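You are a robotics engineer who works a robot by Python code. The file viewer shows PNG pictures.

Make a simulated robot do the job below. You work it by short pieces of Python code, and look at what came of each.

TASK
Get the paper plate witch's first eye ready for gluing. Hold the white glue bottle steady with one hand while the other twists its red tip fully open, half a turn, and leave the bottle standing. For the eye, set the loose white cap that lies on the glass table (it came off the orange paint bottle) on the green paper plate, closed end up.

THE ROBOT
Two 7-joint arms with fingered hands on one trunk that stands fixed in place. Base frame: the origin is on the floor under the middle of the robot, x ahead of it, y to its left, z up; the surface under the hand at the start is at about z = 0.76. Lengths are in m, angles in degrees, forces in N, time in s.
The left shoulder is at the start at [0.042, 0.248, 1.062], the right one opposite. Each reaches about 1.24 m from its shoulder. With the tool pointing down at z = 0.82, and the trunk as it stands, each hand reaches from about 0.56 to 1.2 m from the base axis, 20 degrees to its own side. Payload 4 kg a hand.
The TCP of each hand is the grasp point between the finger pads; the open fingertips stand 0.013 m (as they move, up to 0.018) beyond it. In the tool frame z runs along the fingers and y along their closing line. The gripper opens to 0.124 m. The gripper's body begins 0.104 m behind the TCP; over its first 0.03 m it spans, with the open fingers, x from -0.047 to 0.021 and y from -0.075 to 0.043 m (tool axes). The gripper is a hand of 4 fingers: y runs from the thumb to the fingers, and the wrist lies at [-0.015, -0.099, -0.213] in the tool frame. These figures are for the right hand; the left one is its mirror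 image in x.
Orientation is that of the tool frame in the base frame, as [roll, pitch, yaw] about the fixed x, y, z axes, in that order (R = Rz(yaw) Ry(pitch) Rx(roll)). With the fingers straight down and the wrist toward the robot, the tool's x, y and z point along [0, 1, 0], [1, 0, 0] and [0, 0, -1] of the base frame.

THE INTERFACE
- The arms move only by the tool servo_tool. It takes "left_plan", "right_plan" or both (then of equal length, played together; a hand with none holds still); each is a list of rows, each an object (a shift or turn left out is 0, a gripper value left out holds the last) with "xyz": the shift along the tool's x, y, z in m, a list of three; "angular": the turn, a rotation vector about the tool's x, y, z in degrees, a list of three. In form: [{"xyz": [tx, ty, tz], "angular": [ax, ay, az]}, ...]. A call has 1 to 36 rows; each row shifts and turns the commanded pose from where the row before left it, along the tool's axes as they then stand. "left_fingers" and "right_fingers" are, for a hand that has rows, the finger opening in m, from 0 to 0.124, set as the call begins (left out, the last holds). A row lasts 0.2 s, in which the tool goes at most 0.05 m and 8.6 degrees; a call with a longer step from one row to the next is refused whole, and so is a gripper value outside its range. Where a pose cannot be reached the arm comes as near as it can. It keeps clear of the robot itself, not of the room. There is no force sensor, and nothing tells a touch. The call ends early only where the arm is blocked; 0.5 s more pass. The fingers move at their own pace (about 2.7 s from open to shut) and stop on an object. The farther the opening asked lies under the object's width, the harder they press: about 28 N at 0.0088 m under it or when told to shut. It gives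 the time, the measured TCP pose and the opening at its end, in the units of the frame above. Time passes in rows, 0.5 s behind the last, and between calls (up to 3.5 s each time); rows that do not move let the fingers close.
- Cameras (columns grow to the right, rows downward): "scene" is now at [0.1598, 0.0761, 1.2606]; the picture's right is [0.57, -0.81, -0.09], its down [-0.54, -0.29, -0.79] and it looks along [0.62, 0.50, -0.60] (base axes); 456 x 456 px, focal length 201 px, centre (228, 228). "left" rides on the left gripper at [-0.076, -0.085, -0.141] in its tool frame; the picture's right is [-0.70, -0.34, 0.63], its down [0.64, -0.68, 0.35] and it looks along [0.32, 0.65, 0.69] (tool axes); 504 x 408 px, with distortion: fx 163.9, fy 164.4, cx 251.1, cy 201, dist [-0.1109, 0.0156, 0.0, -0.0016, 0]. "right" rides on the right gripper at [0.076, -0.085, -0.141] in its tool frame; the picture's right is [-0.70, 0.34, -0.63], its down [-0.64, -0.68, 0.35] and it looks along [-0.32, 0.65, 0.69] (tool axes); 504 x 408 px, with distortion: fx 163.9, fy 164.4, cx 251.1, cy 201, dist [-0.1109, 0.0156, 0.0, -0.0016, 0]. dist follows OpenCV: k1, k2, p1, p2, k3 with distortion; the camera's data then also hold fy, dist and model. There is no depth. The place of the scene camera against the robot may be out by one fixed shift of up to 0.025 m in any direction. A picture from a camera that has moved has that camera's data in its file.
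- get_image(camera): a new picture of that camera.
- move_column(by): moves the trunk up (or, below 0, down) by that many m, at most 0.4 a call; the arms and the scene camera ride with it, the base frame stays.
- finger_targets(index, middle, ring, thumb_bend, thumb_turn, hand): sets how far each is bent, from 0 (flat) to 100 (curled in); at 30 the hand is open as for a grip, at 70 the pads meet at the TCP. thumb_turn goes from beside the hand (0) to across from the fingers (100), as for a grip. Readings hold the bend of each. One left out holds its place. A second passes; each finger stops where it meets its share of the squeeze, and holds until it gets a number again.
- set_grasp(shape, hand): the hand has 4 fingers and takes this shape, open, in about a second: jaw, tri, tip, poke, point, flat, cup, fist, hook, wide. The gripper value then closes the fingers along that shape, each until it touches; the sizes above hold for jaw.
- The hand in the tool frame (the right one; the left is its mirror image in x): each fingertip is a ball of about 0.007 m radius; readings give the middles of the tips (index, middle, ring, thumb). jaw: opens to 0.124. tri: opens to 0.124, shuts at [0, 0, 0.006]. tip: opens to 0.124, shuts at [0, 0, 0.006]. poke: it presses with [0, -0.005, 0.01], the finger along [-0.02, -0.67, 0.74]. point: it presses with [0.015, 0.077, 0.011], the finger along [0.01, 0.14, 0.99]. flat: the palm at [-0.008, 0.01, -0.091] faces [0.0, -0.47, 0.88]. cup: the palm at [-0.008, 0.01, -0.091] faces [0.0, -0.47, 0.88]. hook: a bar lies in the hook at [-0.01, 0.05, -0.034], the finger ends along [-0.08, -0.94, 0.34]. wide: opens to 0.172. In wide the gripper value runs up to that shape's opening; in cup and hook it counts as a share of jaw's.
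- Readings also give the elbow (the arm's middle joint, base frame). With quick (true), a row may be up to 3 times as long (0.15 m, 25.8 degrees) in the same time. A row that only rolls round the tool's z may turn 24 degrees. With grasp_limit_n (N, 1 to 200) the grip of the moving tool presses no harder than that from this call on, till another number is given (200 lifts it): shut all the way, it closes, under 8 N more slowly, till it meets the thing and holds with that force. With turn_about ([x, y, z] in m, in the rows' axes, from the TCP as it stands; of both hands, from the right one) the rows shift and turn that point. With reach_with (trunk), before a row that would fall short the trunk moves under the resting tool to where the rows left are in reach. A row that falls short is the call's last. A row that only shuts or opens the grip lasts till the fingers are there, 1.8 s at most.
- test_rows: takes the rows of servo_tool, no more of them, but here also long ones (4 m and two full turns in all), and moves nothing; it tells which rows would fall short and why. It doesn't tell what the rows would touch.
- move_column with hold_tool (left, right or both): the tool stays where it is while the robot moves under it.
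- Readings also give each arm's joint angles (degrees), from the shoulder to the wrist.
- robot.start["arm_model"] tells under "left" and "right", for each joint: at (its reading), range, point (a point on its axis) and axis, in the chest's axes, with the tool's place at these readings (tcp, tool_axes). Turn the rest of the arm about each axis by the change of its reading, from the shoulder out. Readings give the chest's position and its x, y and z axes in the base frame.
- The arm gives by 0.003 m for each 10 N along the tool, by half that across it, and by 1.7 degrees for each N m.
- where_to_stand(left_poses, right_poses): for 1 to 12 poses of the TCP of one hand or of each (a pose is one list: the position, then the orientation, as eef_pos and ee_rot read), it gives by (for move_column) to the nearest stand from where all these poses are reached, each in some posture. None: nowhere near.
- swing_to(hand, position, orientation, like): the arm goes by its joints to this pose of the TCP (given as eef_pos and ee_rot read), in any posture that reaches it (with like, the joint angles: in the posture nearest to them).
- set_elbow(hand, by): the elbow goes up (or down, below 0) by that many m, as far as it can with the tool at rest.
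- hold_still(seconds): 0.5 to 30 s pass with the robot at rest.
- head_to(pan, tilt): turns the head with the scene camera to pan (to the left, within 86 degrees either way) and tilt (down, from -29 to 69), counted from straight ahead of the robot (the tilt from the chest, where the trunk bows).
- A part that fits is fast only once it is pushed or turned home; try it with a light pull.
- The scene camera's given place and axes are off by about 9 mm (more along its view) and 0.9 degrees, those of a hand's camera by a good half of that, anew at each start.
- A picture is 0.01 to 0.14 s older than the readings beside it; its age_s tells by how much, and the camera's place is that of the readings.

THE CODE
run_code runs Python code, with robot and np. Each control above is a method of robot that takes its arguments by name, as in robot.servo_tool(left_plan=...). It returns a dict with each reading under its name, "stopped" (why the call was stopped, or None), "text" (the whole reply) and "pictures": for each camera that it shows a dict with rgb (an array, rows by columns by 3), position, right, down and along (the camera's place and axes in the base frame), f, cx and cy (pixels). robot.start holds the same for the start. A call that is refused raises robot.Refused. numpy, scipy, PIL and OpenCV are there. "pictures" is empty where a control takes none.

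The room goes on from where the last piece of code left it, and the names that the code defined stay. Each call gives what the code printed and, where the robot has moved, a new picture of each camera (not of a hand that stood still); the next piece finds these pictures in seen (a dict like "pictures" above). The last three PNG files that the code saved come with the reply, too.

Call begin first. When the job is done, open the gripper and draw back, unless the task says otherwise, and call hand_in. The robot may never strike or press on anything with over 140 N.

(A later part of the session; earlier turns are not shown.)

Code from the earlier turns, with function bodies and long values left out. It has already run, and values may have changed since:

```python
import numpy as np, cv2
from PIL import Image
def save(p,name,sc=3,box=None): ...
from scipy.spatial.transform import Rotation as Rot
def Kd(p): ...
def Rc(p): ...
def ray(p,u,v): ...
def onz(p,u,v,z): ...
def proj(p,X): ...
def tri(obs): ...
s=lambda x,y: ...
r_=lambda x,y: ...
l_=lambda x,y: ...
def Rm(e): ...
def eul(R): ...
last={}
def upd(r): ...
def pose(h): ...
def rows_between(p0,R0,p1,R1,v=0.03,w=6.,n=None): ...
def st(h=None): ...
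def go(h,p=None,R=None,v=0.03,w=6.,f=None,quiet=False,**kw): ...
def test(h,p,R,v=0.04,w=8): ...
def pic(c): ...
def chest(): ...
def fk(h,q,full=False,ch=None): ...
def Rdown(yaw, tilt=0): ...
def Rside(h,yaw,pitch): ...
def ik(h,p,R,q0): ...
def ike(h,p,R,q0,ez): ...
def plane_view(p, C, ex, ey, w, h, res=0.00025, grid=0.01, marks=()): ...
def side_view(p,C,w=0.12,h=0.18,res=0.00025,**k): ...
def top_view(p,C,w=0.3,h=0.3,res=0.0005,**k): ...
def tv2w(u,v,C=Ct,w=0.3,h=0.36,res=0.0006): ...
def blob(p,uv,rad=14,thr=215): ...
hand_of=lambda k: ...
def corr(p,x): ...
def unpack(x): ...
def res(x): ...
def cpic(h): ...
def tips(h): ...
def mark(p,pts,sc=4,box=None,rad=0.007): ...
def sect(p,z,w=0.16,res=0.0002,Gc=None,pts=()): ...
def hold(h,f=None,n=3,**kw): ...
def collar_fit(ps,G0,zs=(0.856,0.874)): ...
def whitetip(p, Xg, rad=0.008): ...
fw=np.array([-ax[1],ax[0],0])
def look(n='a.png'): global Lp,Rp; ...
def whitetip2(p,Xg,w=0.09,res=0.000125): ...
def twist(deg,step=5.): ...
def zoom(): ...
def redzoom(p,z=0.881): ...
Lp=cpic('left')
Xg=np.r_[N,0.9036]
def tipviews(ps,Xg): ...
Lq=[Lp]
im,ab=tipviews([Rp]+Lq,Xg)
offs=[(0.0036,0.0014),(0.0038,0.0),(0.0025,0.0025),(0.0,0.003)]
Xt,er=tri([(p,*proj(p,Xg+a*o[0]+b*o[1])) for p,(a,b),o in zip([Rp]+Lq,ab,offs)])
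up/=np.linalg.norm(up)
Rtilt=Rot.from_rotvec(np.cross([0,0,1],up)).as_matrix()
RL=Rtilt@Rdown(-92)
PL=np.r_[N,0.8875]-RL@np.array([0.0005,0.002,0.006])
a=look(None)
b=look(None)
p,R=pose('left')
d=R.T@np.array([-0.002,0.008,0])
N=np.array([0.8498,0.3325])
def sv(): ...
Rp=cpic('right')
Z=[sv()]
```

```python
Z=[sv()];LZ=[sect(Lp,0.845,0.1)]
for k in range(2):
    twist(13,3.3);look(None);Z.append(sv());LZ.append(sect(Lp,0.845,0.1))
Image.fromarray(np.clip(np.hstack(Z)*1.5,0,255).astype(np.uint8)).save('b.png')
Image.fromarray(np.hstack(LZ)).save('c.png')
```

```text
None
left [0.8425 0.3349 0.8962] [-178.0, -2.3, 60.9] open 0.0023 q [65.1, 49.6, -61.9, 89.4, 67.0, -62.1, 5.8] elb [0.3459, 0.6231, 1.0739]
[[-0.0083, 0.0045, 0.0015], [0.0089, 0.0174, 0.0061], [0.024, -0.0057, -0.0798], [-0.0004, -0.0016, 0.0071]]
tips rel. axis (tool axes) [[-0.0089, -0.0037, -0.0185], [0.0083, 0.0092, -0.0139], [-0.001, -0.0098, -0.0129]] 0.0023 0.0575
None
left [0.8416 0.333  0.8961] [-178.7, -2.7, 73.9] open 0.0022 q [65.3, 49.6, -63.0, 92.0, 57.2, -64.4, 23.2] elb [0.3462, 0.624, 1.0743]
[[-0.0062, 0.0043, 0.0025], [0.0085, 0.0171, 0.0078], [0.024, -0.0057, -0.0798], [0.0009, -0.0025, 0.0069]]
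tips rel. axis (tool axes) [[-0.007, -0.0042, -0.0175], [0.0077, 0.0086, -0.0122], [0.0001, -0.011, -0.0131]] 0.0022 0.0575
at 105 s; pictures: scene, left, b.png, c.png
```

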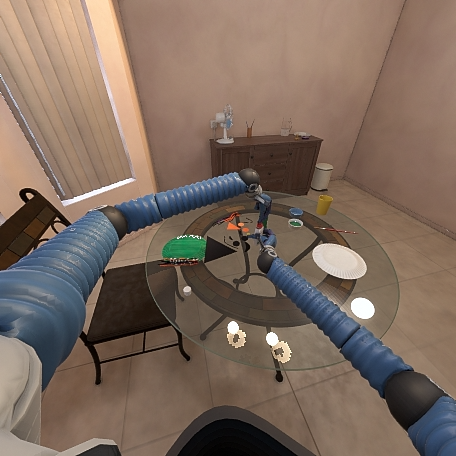

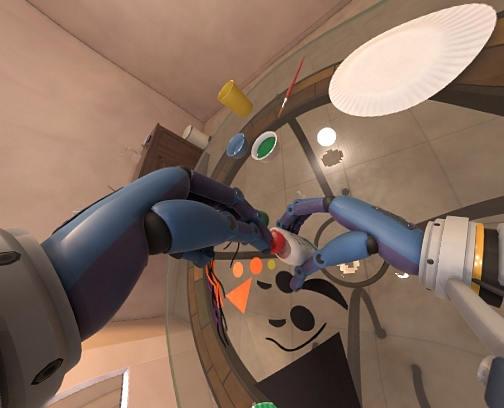

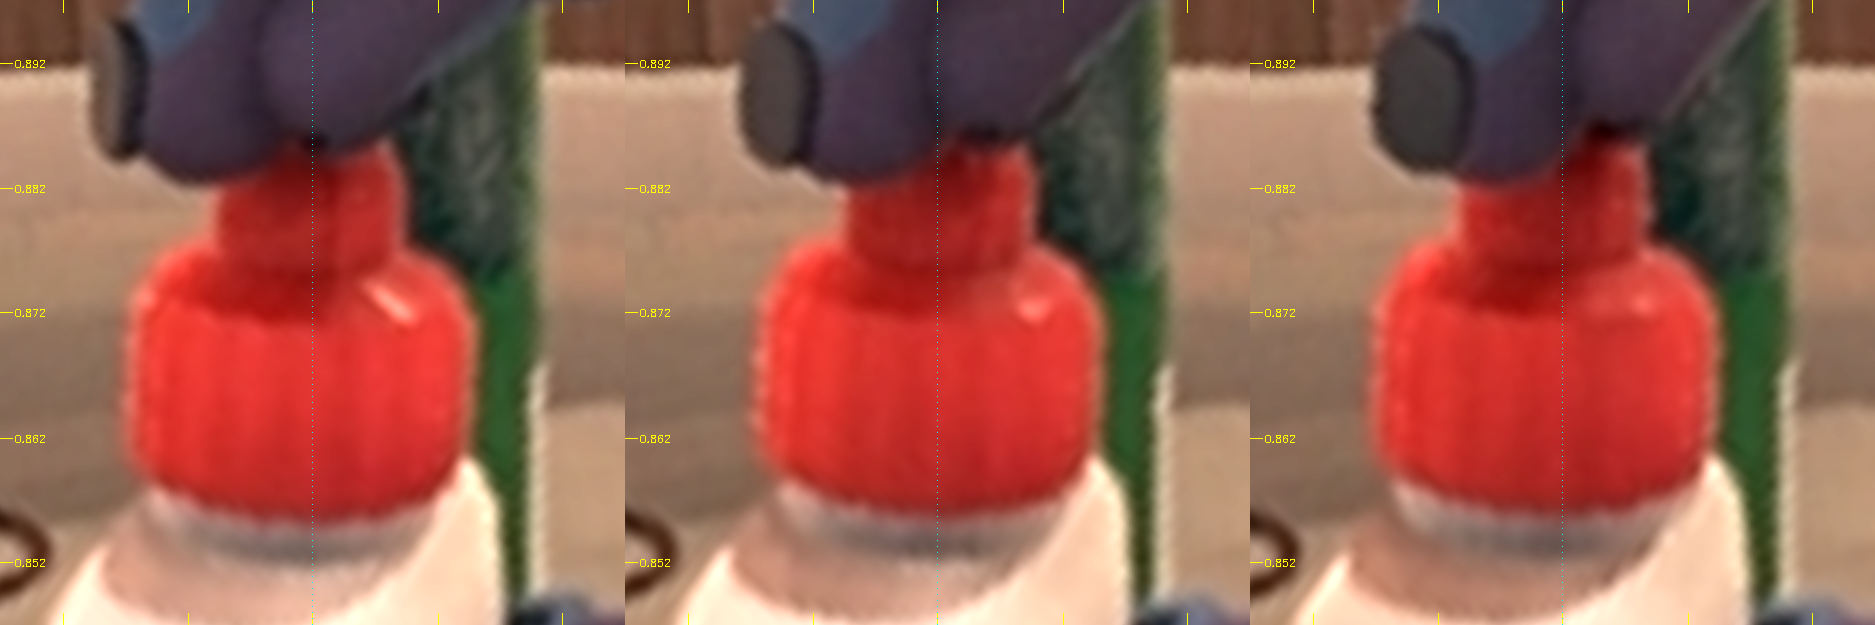

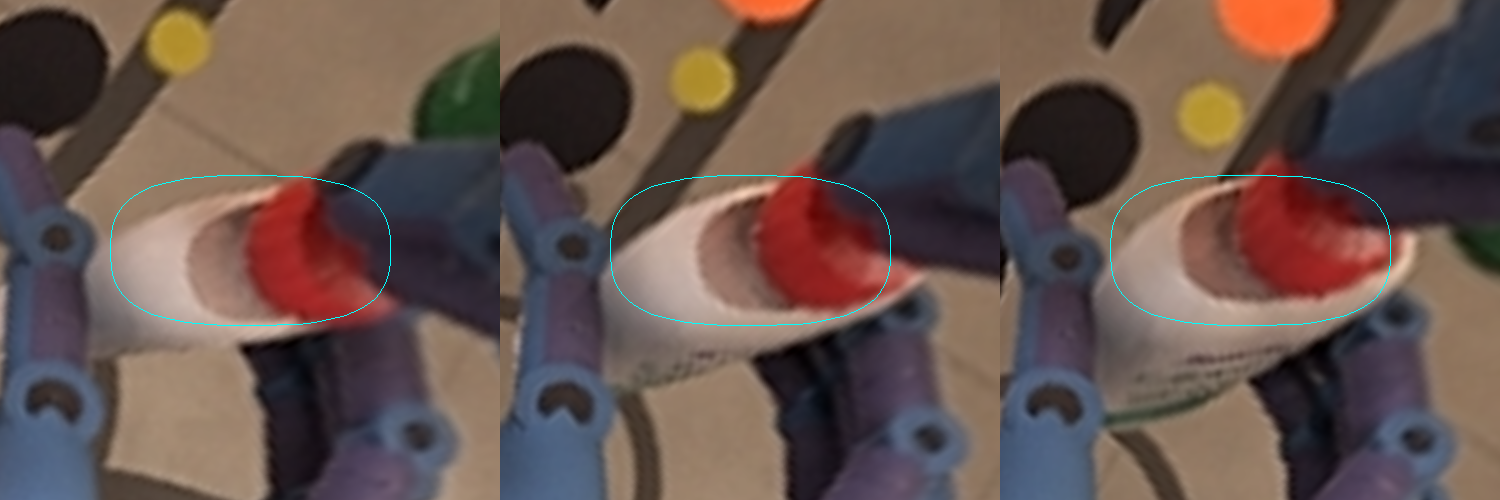

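```python
Z=[sv()]
twist(12,3);look(None);Z.append(sv())
hold('left',0.036,n=4)
p,R=pose('left');go('left',p+[0.004,0,0.048],R,v=0.01)
Rp=cpic('right');Lp=cpic('left');Z.append(sv())
Image.fromarray(np.clip(np.hstack(Z)*1.5,0,255).astype(np.uint8)).save('b.png')
Image.fromarray(np.hstack([side_view(Rp,np.r_[N,0.882],0.05,0.07,0.00008),whitetip2(Lp,np.r_[N,0.88],0.07,0.00008)])).save('a.png')
Image.fromarray(np.hstack([sect(Lp,0.812,0.13,pts=tips('right')),sect(Lp,0.766,0.13),sect(Lp,0.845,0.13)])).save('c.png')
print(Lp['position'],Rp['position'])
```

```text
None
left [0.8428 0.3319 0.8972] [-179.3, -3.0, 86.0] open 0.0008 q [64.9, 48.7, -62.9, 93.7, 48.7, -69.3, 37.6] elb [0.3526, 0.6166, 1.0691]
[[-0.0078, 0.003, 0.0015], [0.0082, 0.0164, 0.0061], [0.024, -0.0057, -0.0798], [-0.0002, -0.002, 0.0057]]
tips rel. axis (tool axes) [[-0.0078, -0.0042, -0.0196], [0.0082, 0.0092, -0.015], [-0.0002, -0.0092, -0.0154]] 0.0008 0.0574
left [0.8464 0.3325 0.9404] [-178.8, -2.9, 85.9] open 0.0362 q [68.2, 48.6, -62.5, 93.7, 51.5, -72.6, 36.6] elb [0.3613, 0.6173, 1.0905]
  err [ 0.0016 -0.0013 -0.0019] [-0.1995  0.0141 -0.1   ]
[0.7659 0.2546 1.0771] [0.7178 0.2876 0.9227]
at 109 s; pictures: scene, left, b.png, a.png, c.png
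```

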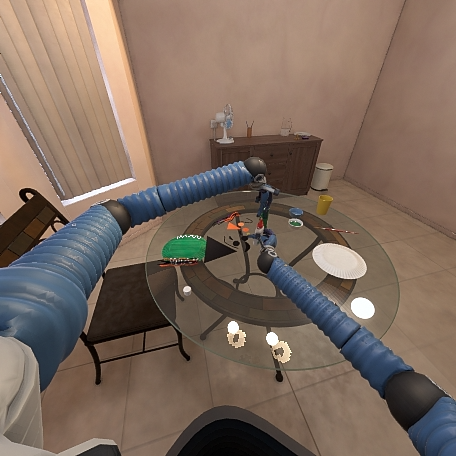

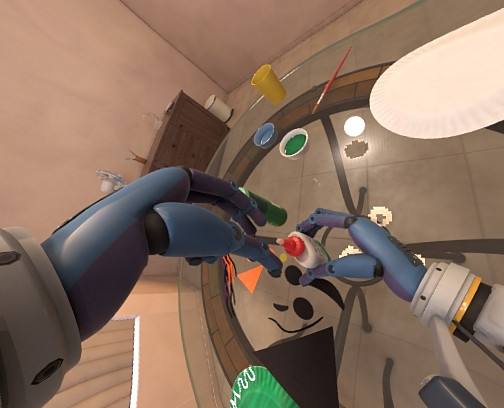

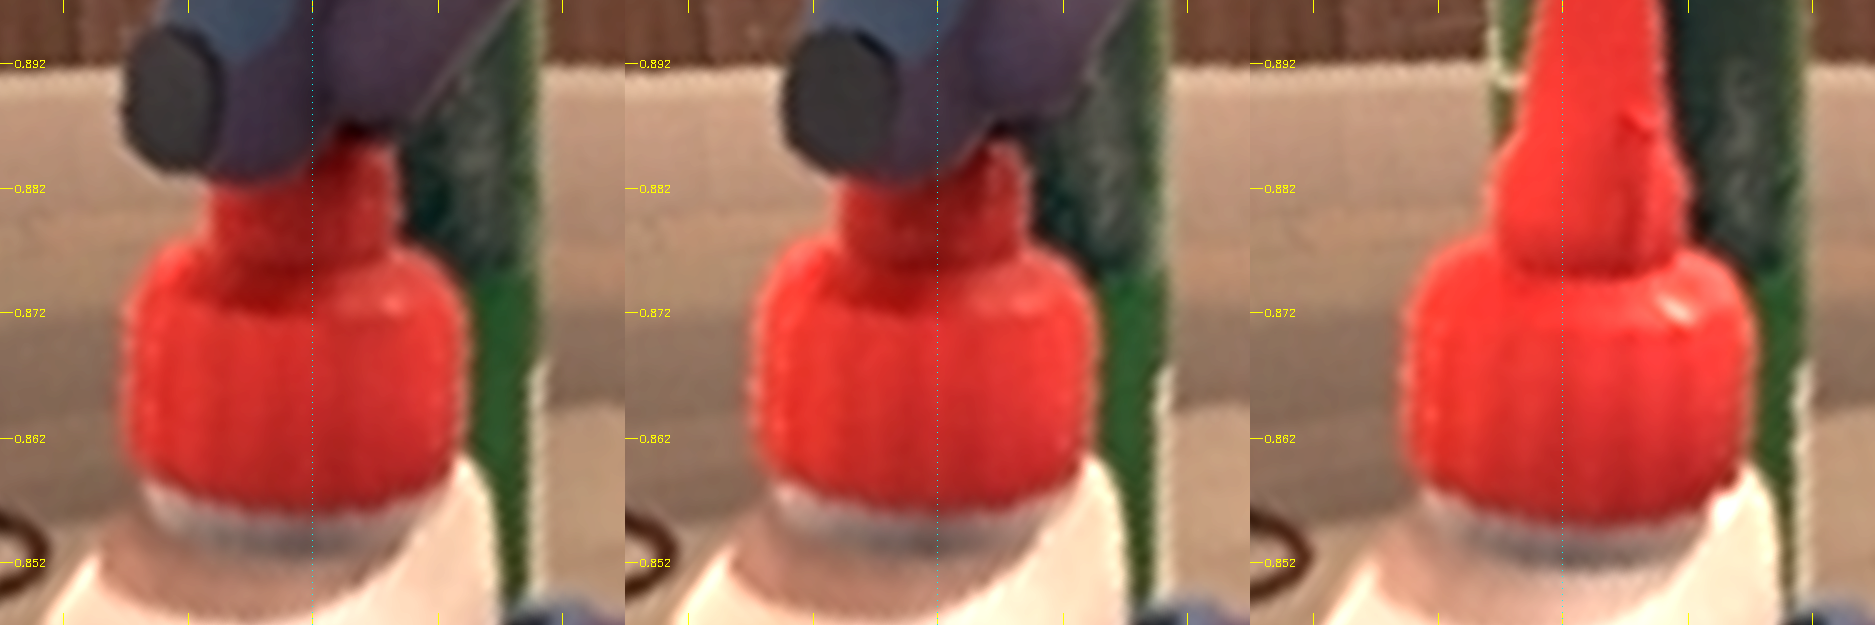

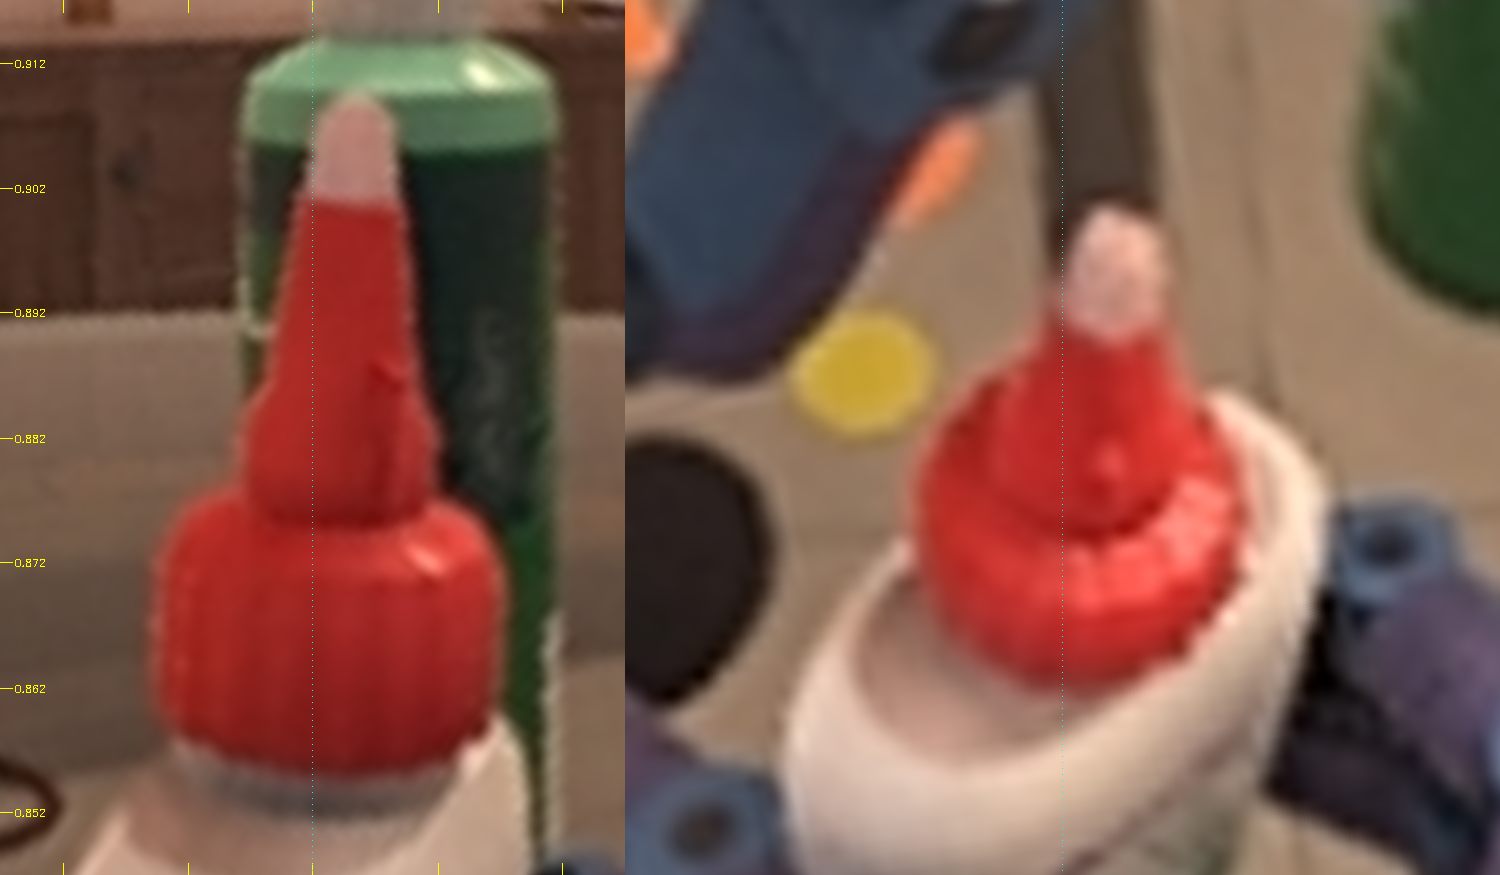

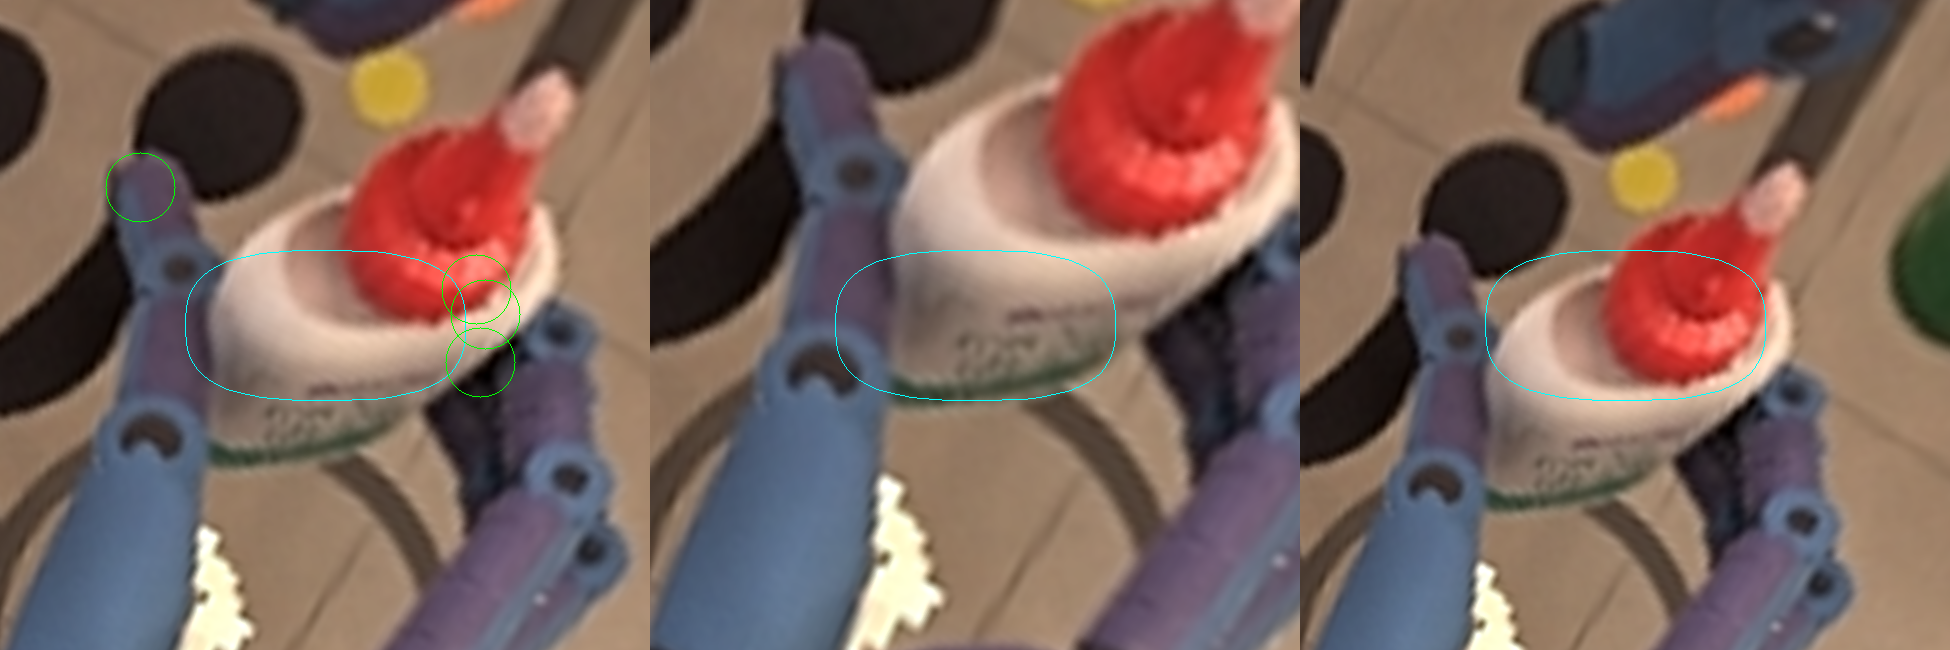

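```python
Rp2,Lp2=Rp,Lp
Xg=np.r_[N,0.9036]
go('left',np.r_[N,0.942],Rdown(-60),w=6)
go('left',np.r_[N,0.942],Rdown(-120),w=6);Lp3=cpic('left');Rp3=cpic('right')
im,ab=tipviews([Rp3,Lp2,Lp3],Xg);Image.fromarray(im).save('a.png')
```

```text
left [0.8491 0.3328 0.9442] [-179.7, 0.1, 30.1] open 0.0362 q [67.7, 46.7, -57.3, 80.3, 91.3, -70.2, -34.5] elb [0.3697, 0.6074, 1.0835]
  err [-0.0007  0.0003  0.0022] [0.2096 0.2368 0.0997]
left [0.8507 0.3326 0.9403] [179.9, 0.1, -29.9] open 0.0362 q [74.0, 35.3, -59.6, 58.9, 104.6, -104.3, -94.1] elb [0.4445, 0.5235, 1.1018]
  err [ 0.0009  0.0001 -0.0017] [-0.0367  0.1366  0.1001]
at 115 s; pictures: scene, left, a.png
```

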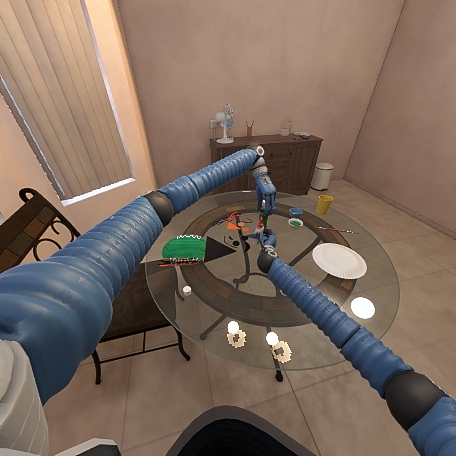

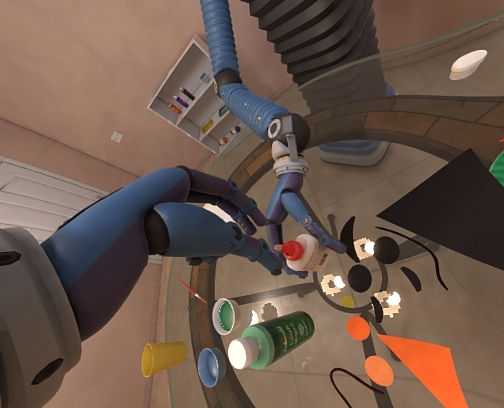

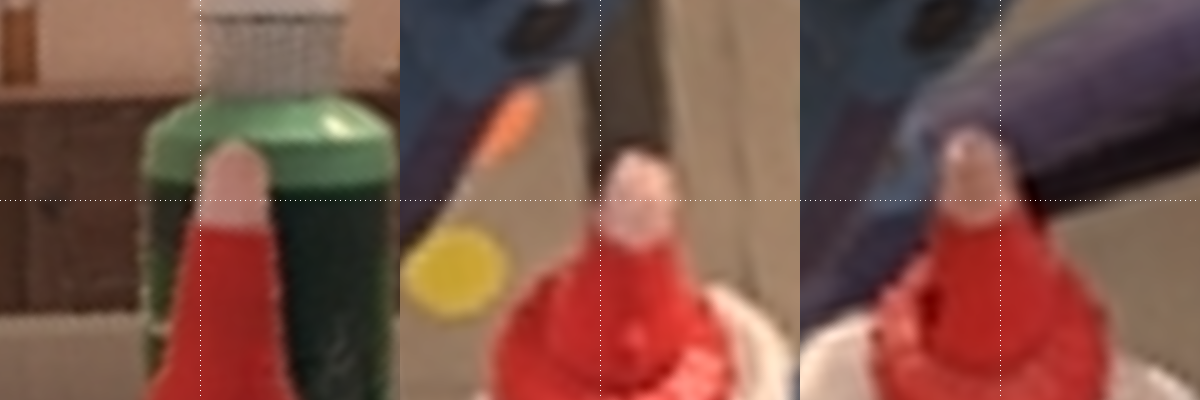

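```python
offs=[(0.0036,0.0012),(0.004,0.0),(-0.0025,0.0025)]
Xt,er=tri([(p,*proj(p,Xg+a*o[0]+b*o[1])) for p,(a,b),o in zip([Rp3,Lp2,Lp3],ab,offs)]);print(Xt,er)
up=np.array([0.035,-0.04,1]);up/=np.linalg.norm(up)
N=(Xt-up*0.018)[:2]
Rtilt=Rot.from_rotvec(np.cross([0,0,1],up)).as_matrix()
RL=Rtilt@Rdown(-120)
PL=np.r_[N,0.886]-RL@np.array([0.0005,0.004,0.006])
go('left',PL+up*0.035,RL,v=0.01)
go('left',PL,RL,v=0.006,f=0.03)
hold('left',0.016,n=3);look(None);Z=[sv()]
hold('left',0.0,n=6,grasp_limit_n=18);b=look('a.png');print(last['left_fingertips']);Z.append(sv())
Image.fromarray(np.clip(np.hstack(Z)*1.5,0,255).astype(np.uint8)).save('b.png')
```

```text
[0.8527 0.3298 0.904 ] [0.0006, 0.0005, 0.0005]
left [0.8547 0.3313 0.929 ] [-179.0, 2.9, -29.7] open 0.0362 q [74.4, 33.6, -61.0, 56.2, 102.9, -105.4, -94.2] elb [0.4523, 0.5096, 1.1005]
  err [-0.0004 -0.0013  0.002 ] [0.0267 0.0096 0.2744]
left [0.8543 0.3351 0.8904] [-178.9, 2.8, -30.4] open 0.029 q [72.6, 33.3, -62.0, 54.8, 102.3, -103.7, -97.1] elb [0.4518, 0.505, 1.0875]
  err [ 0.0004  0.0011 -0.0017] [ 0.0628 -0.1273 -0.4305]
tips rel. axis (tool axes) [[-0.0104, 0.0083, -0.01], [0.0077, 0.009, -0.011], [-0.0008, -0.0173, -0.0081]] 0.0135 0.0587
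tips rel. axis (tool axes) [[-0.0108, 0.0084, -0.0101], [0.0072, 0.0102, -0.0098], [-0.0012, -0.0117, -0.008]] 0.01 0.0587
[[-0.0089, 0.0129, 0.0047], [0.0091, 0.0147, 0.005], [0.0237, -0.0069, -0.0793], [0.0007, -0.0072, 0.0068]]
at 120 s; pictures: scene, left, a.png, b.png
```

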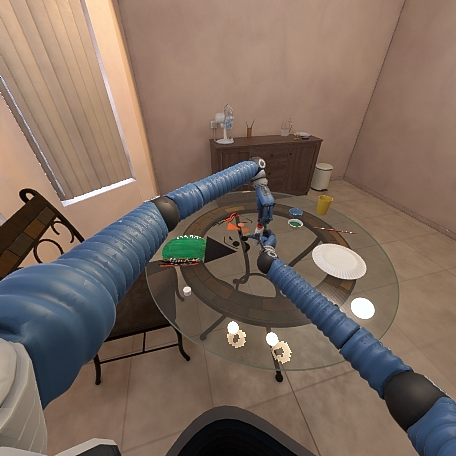

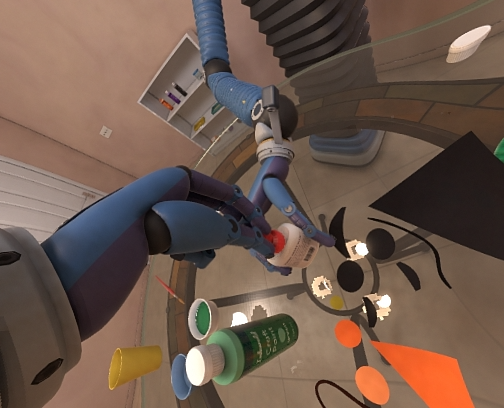

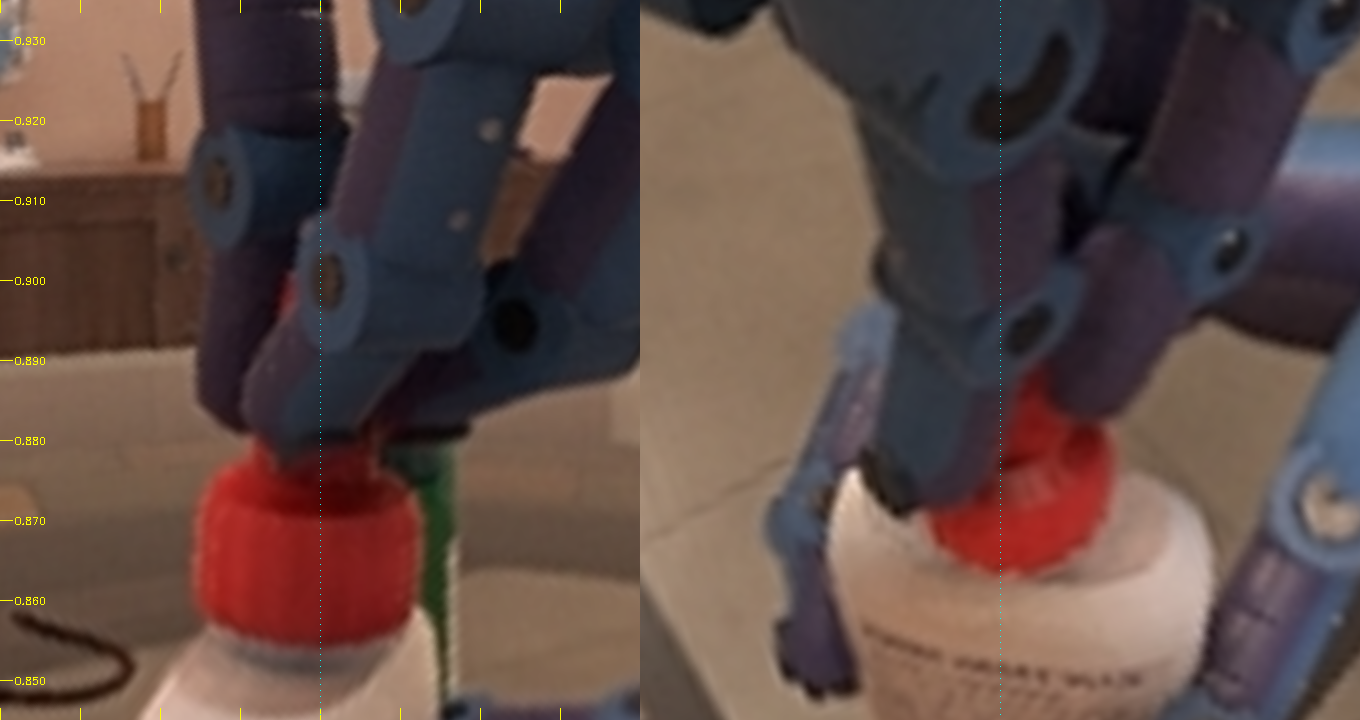

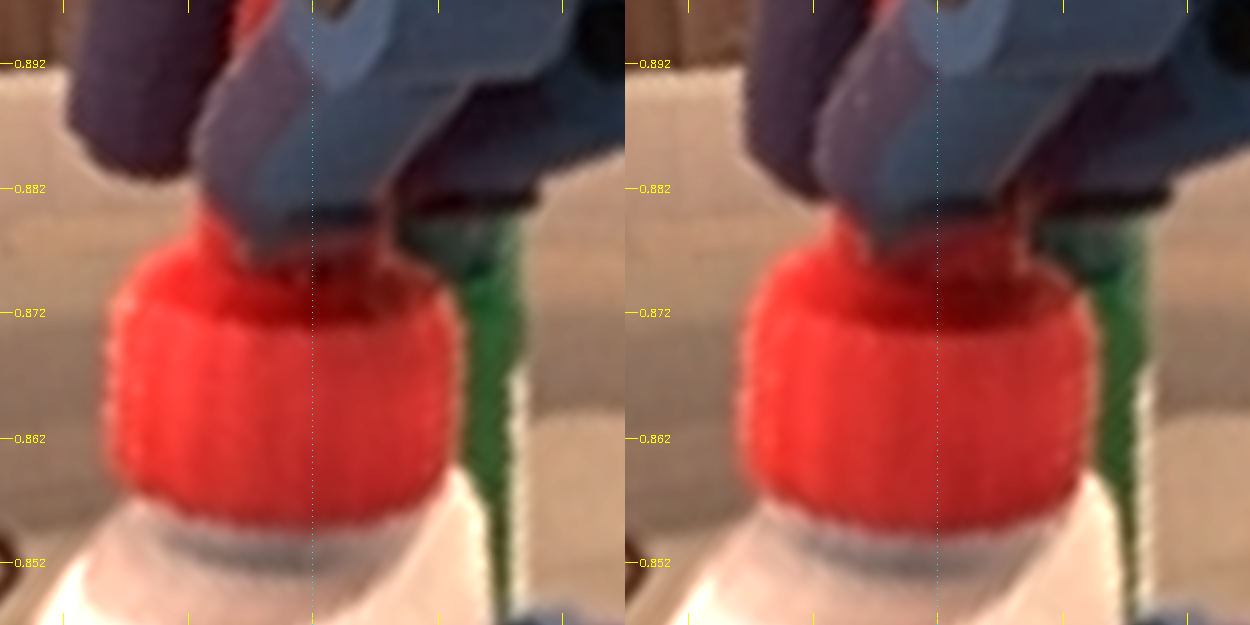

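```python
TA=[0.001,0.005,0.006]
twist(18,3);look(None)
hold('left',0.036,n=4)
p,R=pose('left');go('left',p+[0.001,-0.002,0.05],R,v=0.01)
Rp4=cpic('right');Lp4=cpic('left')
Image.fromarray(np.clip(np.hstack([side_view(x,np.r_[N,0.878],0.05,0.07,0.00008) for x in (Rp3,Rp4)])*1.3,0,255).astype(np.uint8)).save('a.png')
Image.fromarray(np.hstack([sect(Lp3,0.78,0.13),sect(Lp4,0.78,0.13)])).save('b.png');print(last['right_opening'])
```

```text
None
left [0.853  0.3355 0.8918] [-178.9, 2.7, -12.6] open 0.0105 q [69.7, 36.9, -58.8, 61.1, 102.0, -94.0, -80.4] elb [0.4281, 0.5375, 1.0783]
[[-0.0081, 0.0107, 0.0043], [0.0094, 0.0142, 0.0055], [0.0239, -0.0062, -0.079], [0.002, -0.0073, 0.008]]
tips rel. axis (tool axes) [[-0.009, 0.0054, -0.0114], [0.0085, 0.0089, -0.0102], [0.0011, -0.0126, -0.0077]] 0.0105 0.0587
left [0.8541 0.3335 0.941 ] [-178.5, 2.4, -12.2] open 0.0363 q [72.6, 37.6, -58.8, 62.9, 103.0, -95.6, -77.4] elb [0.4304, 0.5409, 1.099]
  err [ 0.0002 -0.0001 -0.0008] [0. 0. 0.]
0.0587
at 126 s; pictures: scene, left, a.png, b.png
```

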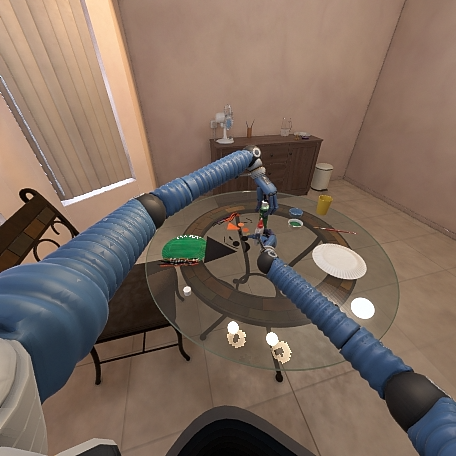

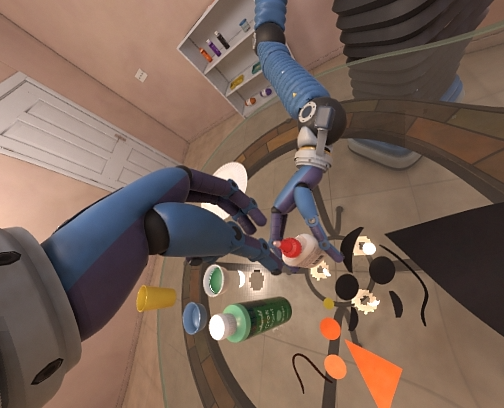

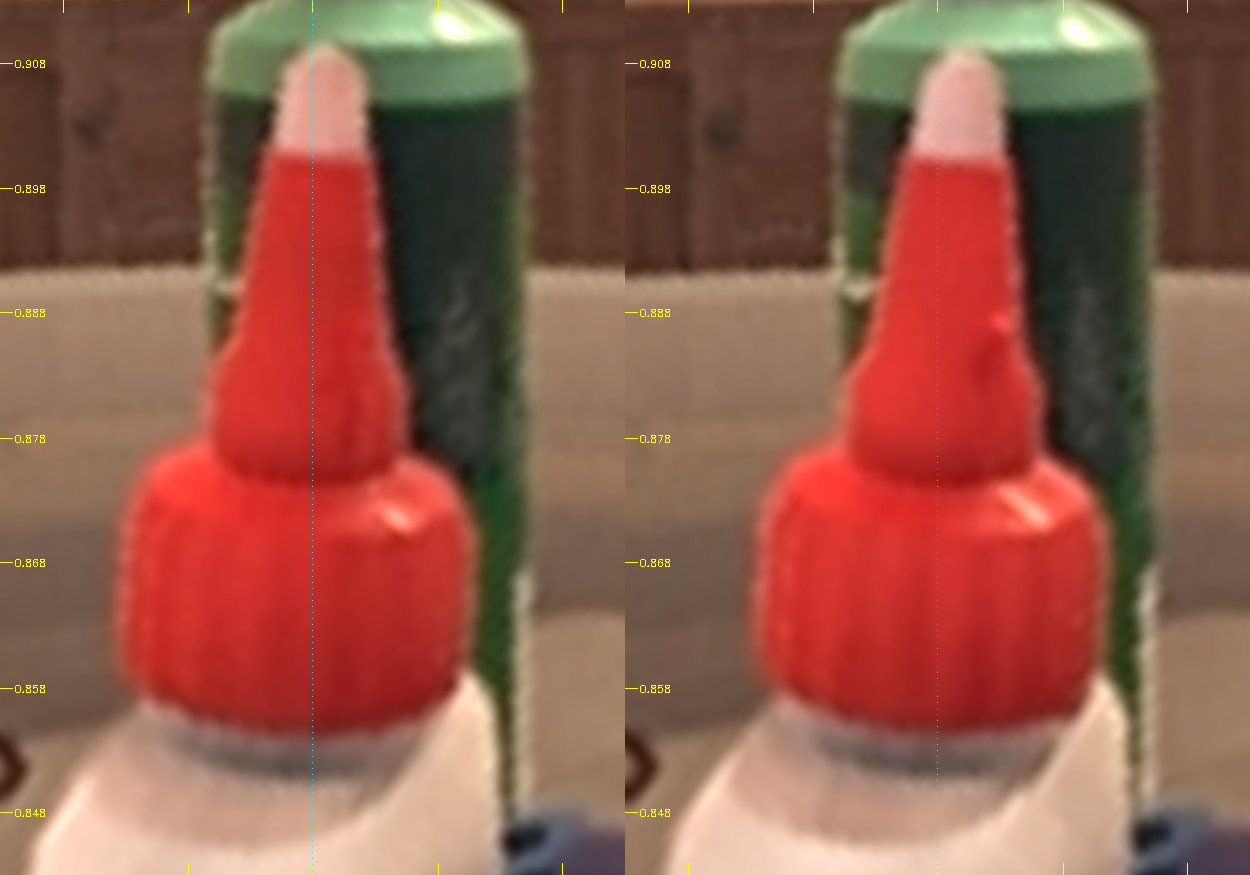

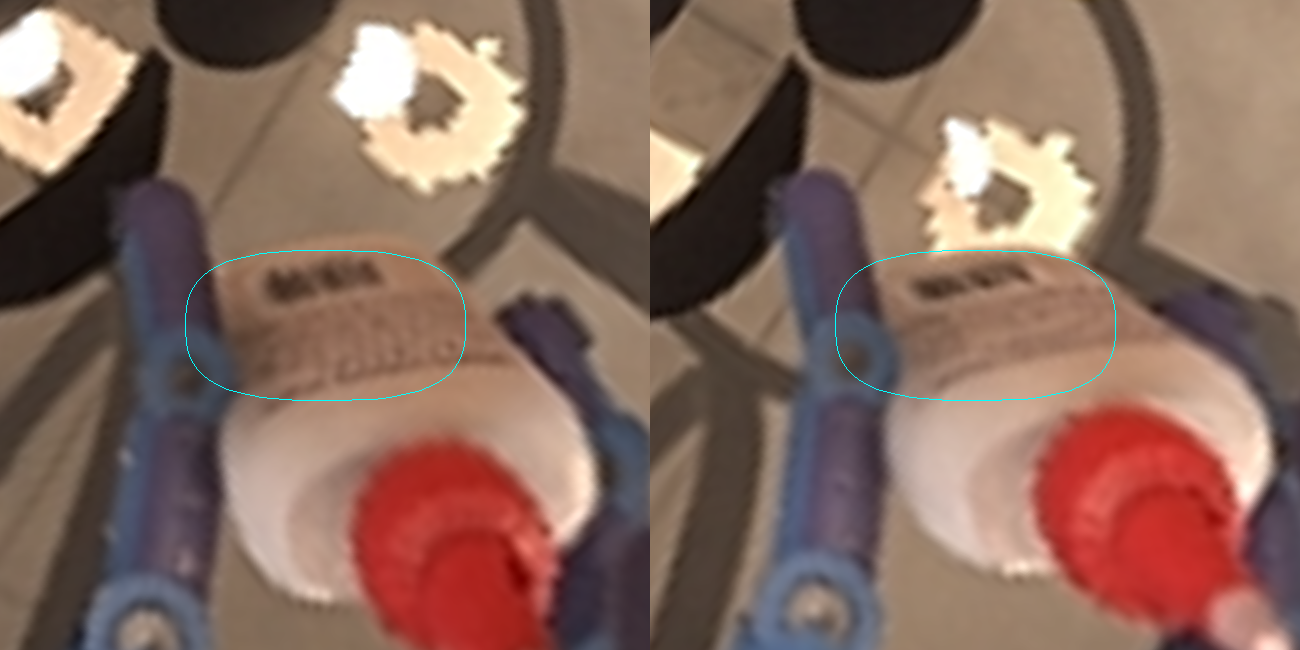

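```python
up=np.array([0.042,-0.044,1]);up/=np.linalg.norm(up)
rv=np.cross(up,[0,0,1]);piv=np.array([0.856,0.326,0.762])
p,R=pose('right')
upd(robot.servo_tool(right_plan=[{'xyz':[0,0,0],'angular':(np.degrees(R.T@rv)/5).tolist()}]*5,turn_about=(R.T@(piv-p)).tolist()));st('right')
Gv=np.array([0.847,0.336])
def both():
    a,b=cpic('right'),cpic('left')
    return np.hstack([side_view(a,np.r_[Gv,0.84],0.07,0.18,0.0002),side_view(b,np.r_[Gv,0.84],0.07,0.18,0.0002)])
Z=[both()]
hold('right',0.062,n=4,grasp_limit_n=6);print(last['right_opening'])
hold('right',0.070,n=4);print(last['right_opening']);Z.append(both())
hold('right',0.085,n=4);hold('right',0.108,n=4);Z.append(both())
Image.fromarray(np.hstack(Z)).save('a.png')
Image.fromarray(sect(cpic('left'),0.812,0.16,pts=tips('right'))).save('b.png')
```

```text
right [0.8394 0.3524 0.8073] [168.5, -72.4, 71.8] open 0.0587 q [49.2, -1.4, -70.7, 69.8, -28.7, -42.9, 153.1] elb [0.4091, -0.2017, 0.8781]
0.0632
0.071
at 132 s; pictures: scene, right, b.png
```

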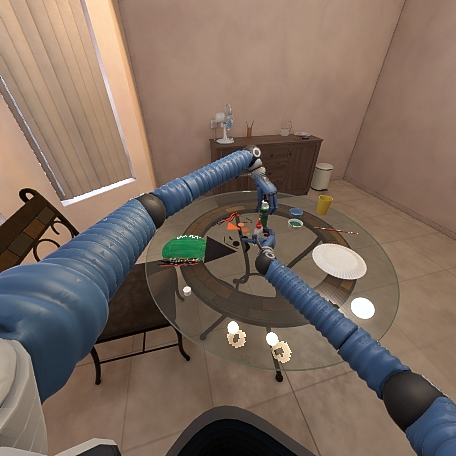

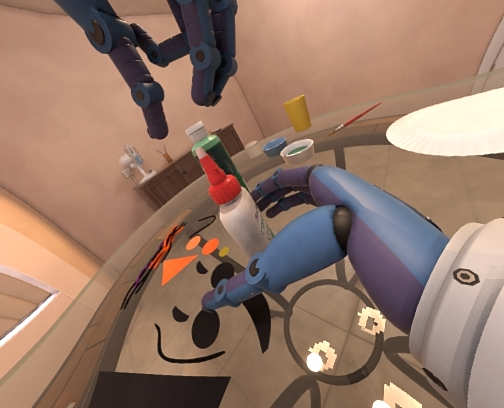

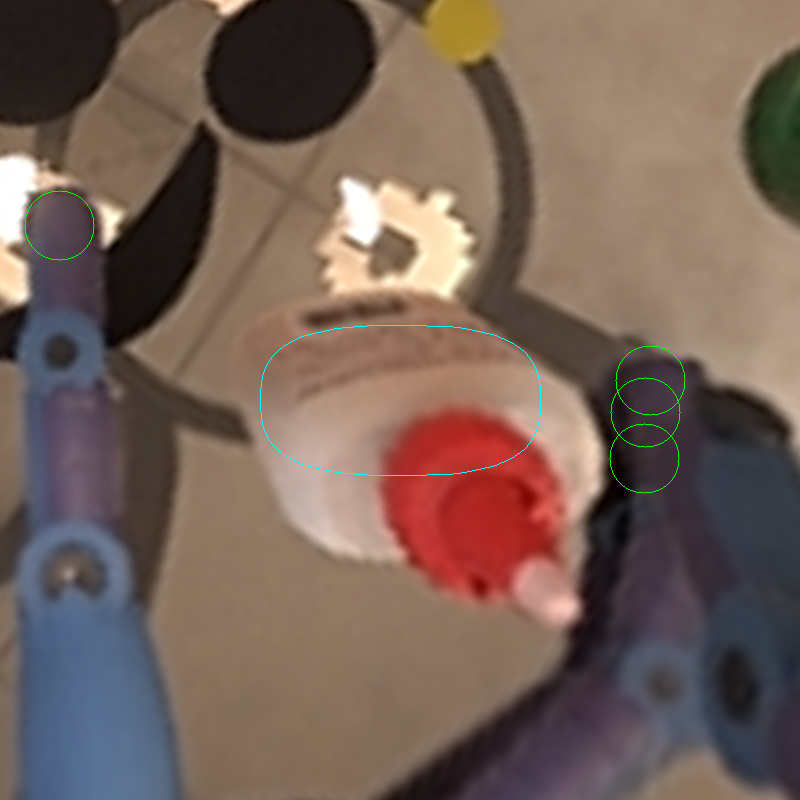

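```python
go('left',[0.84,0.35,1.03],Rdown(-90),v=0.02)
p,R=pose('right')
go('right',p-fw*0.10+[0.003,0,0.012],R,v=0.012)
a=cpic('right')
p,R=pose('right')
go('right',p+[0,-0.06,0.14],Rside('right',62,30),v=0.025)
b=cpic('left')
Image.fromarray(np.hstack([side_view(a,np.r_[Gv,0.84],0.09,0.18,0.0002),side_view(b,np.r_[Gv,0.84],0.09,0.18,0.0002)])).save('a.png')
```

```text
left [0.8387 0.35   1.03  ] [-179.6, -0.1, 0.0] open 0.0363 q [75.0, 43.3, -55.8, 71.7, 103.9, -91.1, -62.8] elb [0.404, 0.5821, 1.1278]
  err [-0.0013  0.      0.    ] [ 0.4    -0.1     0.0003]
right [0.8195 0.2535 0.8188] [169.0, -72.2, 71.2] open 0.1092 q [47.9, 10.2, -70.8, 84.0, -24.3, -45.3, 150.8] elb [0.4002, -0.304, 0.8658]
  err [-0.0014 -0.0018  0.0004] [-0.1242 -0.0541 -0.0857]
right [0.8209 0.1921 0.9592] [-179.7, -60.5, 61.8] open 0.1091 q [61.8, 18.0, -71.1, 97.5, 7.5, -60.3, 132.2] elb [0.4597, -0.3759, 0.9773]
  err [ 0.0014 -0.0014  0.0004] [ 0.5112 -0.1042  0.0605]
at 138 s; pictures: scene, right, left, a.png
```

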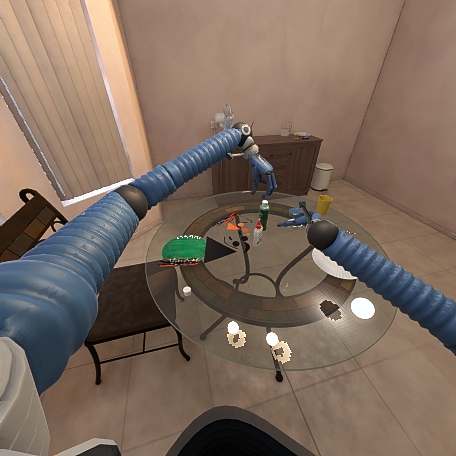

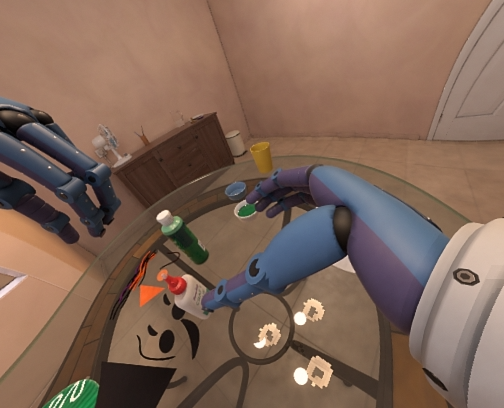

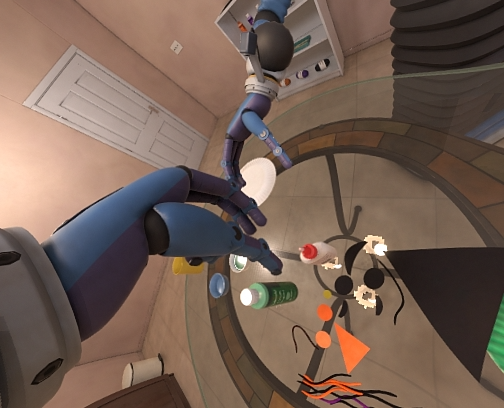

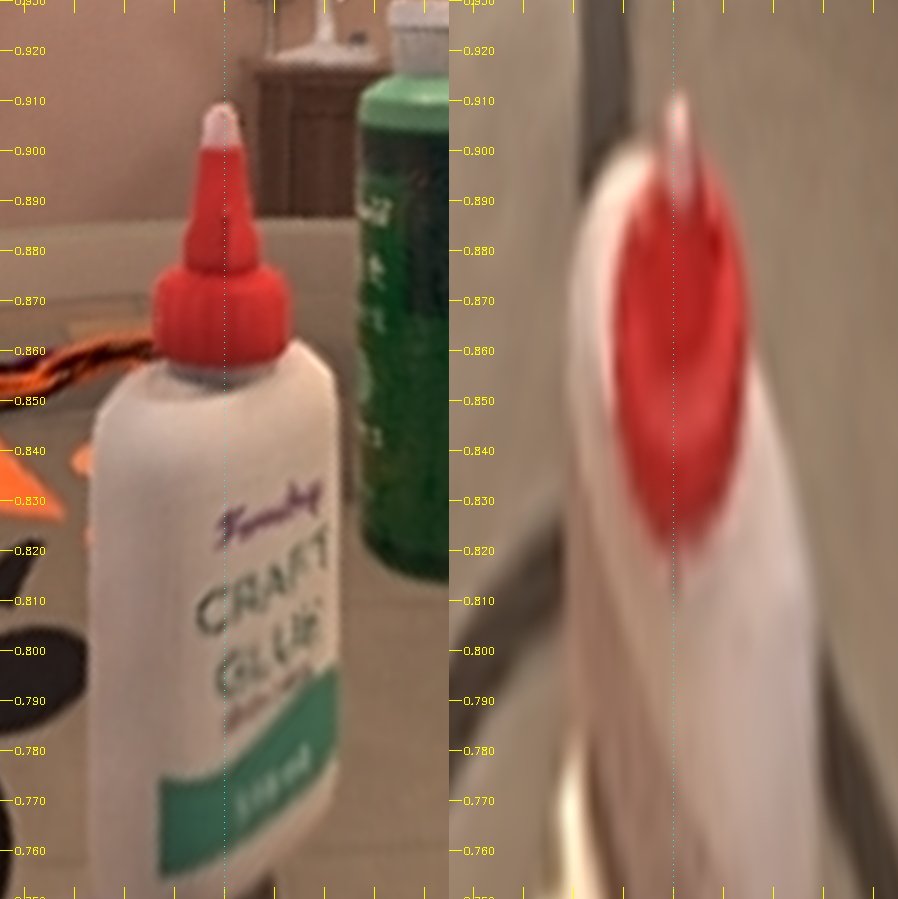

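```python
go('right',[0.80,0.05,1.02],Rside('right',55,35),v=0.03)
go('left',[0.70,0.56,0.95],Rdown(-40),f=0.07);Pa=cpic('left')
go('left',[0.64,0.68,0.90],Rdown(10));Pb=cpic('left')
go('left',[0.52,0.54,0.90],Rdown(-10));Pc=cpic('left')
Cp=np.array([0.61,0.58,0.77])
Image.fromarray(np.hstack([top_view(x,Cp,0.36,0.44,0.0006) for x in (Pa,Pb,Pc)])).save('a.png')
```

```text
right [0.8004 0.0528 1.0214] [179.7, -54.8, 55.6] open 0.1091 q [65.4, 30.2, -67.7, 110.4, 16.6, -72.3, 129.0] elb [0.4407, -0.4843, 1.0242]
  err [0.0004 0.0028 0.0014] [-0.2626 -0.028   0.3546]
left [0.7008 0.5594 0.9505] [-180.0, 0.1, 50.0] open 0.07 q [56.8, 75.0, -53.3, 95.8, 97.0, -59.6, -26.0] elb [0.1616, 0.7433, 1.1461]
  err [ 0.0008 -0.0006  0.0005] [-0.0766  0.0643  0.    ]
left [0.6372 0.6812 0.8988] [179.9, 0.5, 100.4] open 0.07 q [48.3, 87.7, -56.8, 103.3, 65.4, -47.9, 35.4] elb [0.0653, 0.7647, 1.1997]
  err [-0.0028  0.0012 -0.0012] [-0.4744 -0.187   0.4004]
left [0.5209 0.5374 0.8988] [-179.6, -0.4, 79.8] open 0.07 q [45.4, 96.9, -59.6, 125.3, 65.7, -41.0, 31.1] elb [0.005, 0.7679, 1.2494]
  err [ 0.0009 -0.0026 -0.0012] [ 0.4639  0.3237 -0.1986]
at 146 s; pictures: scene, right, left, a.png
```

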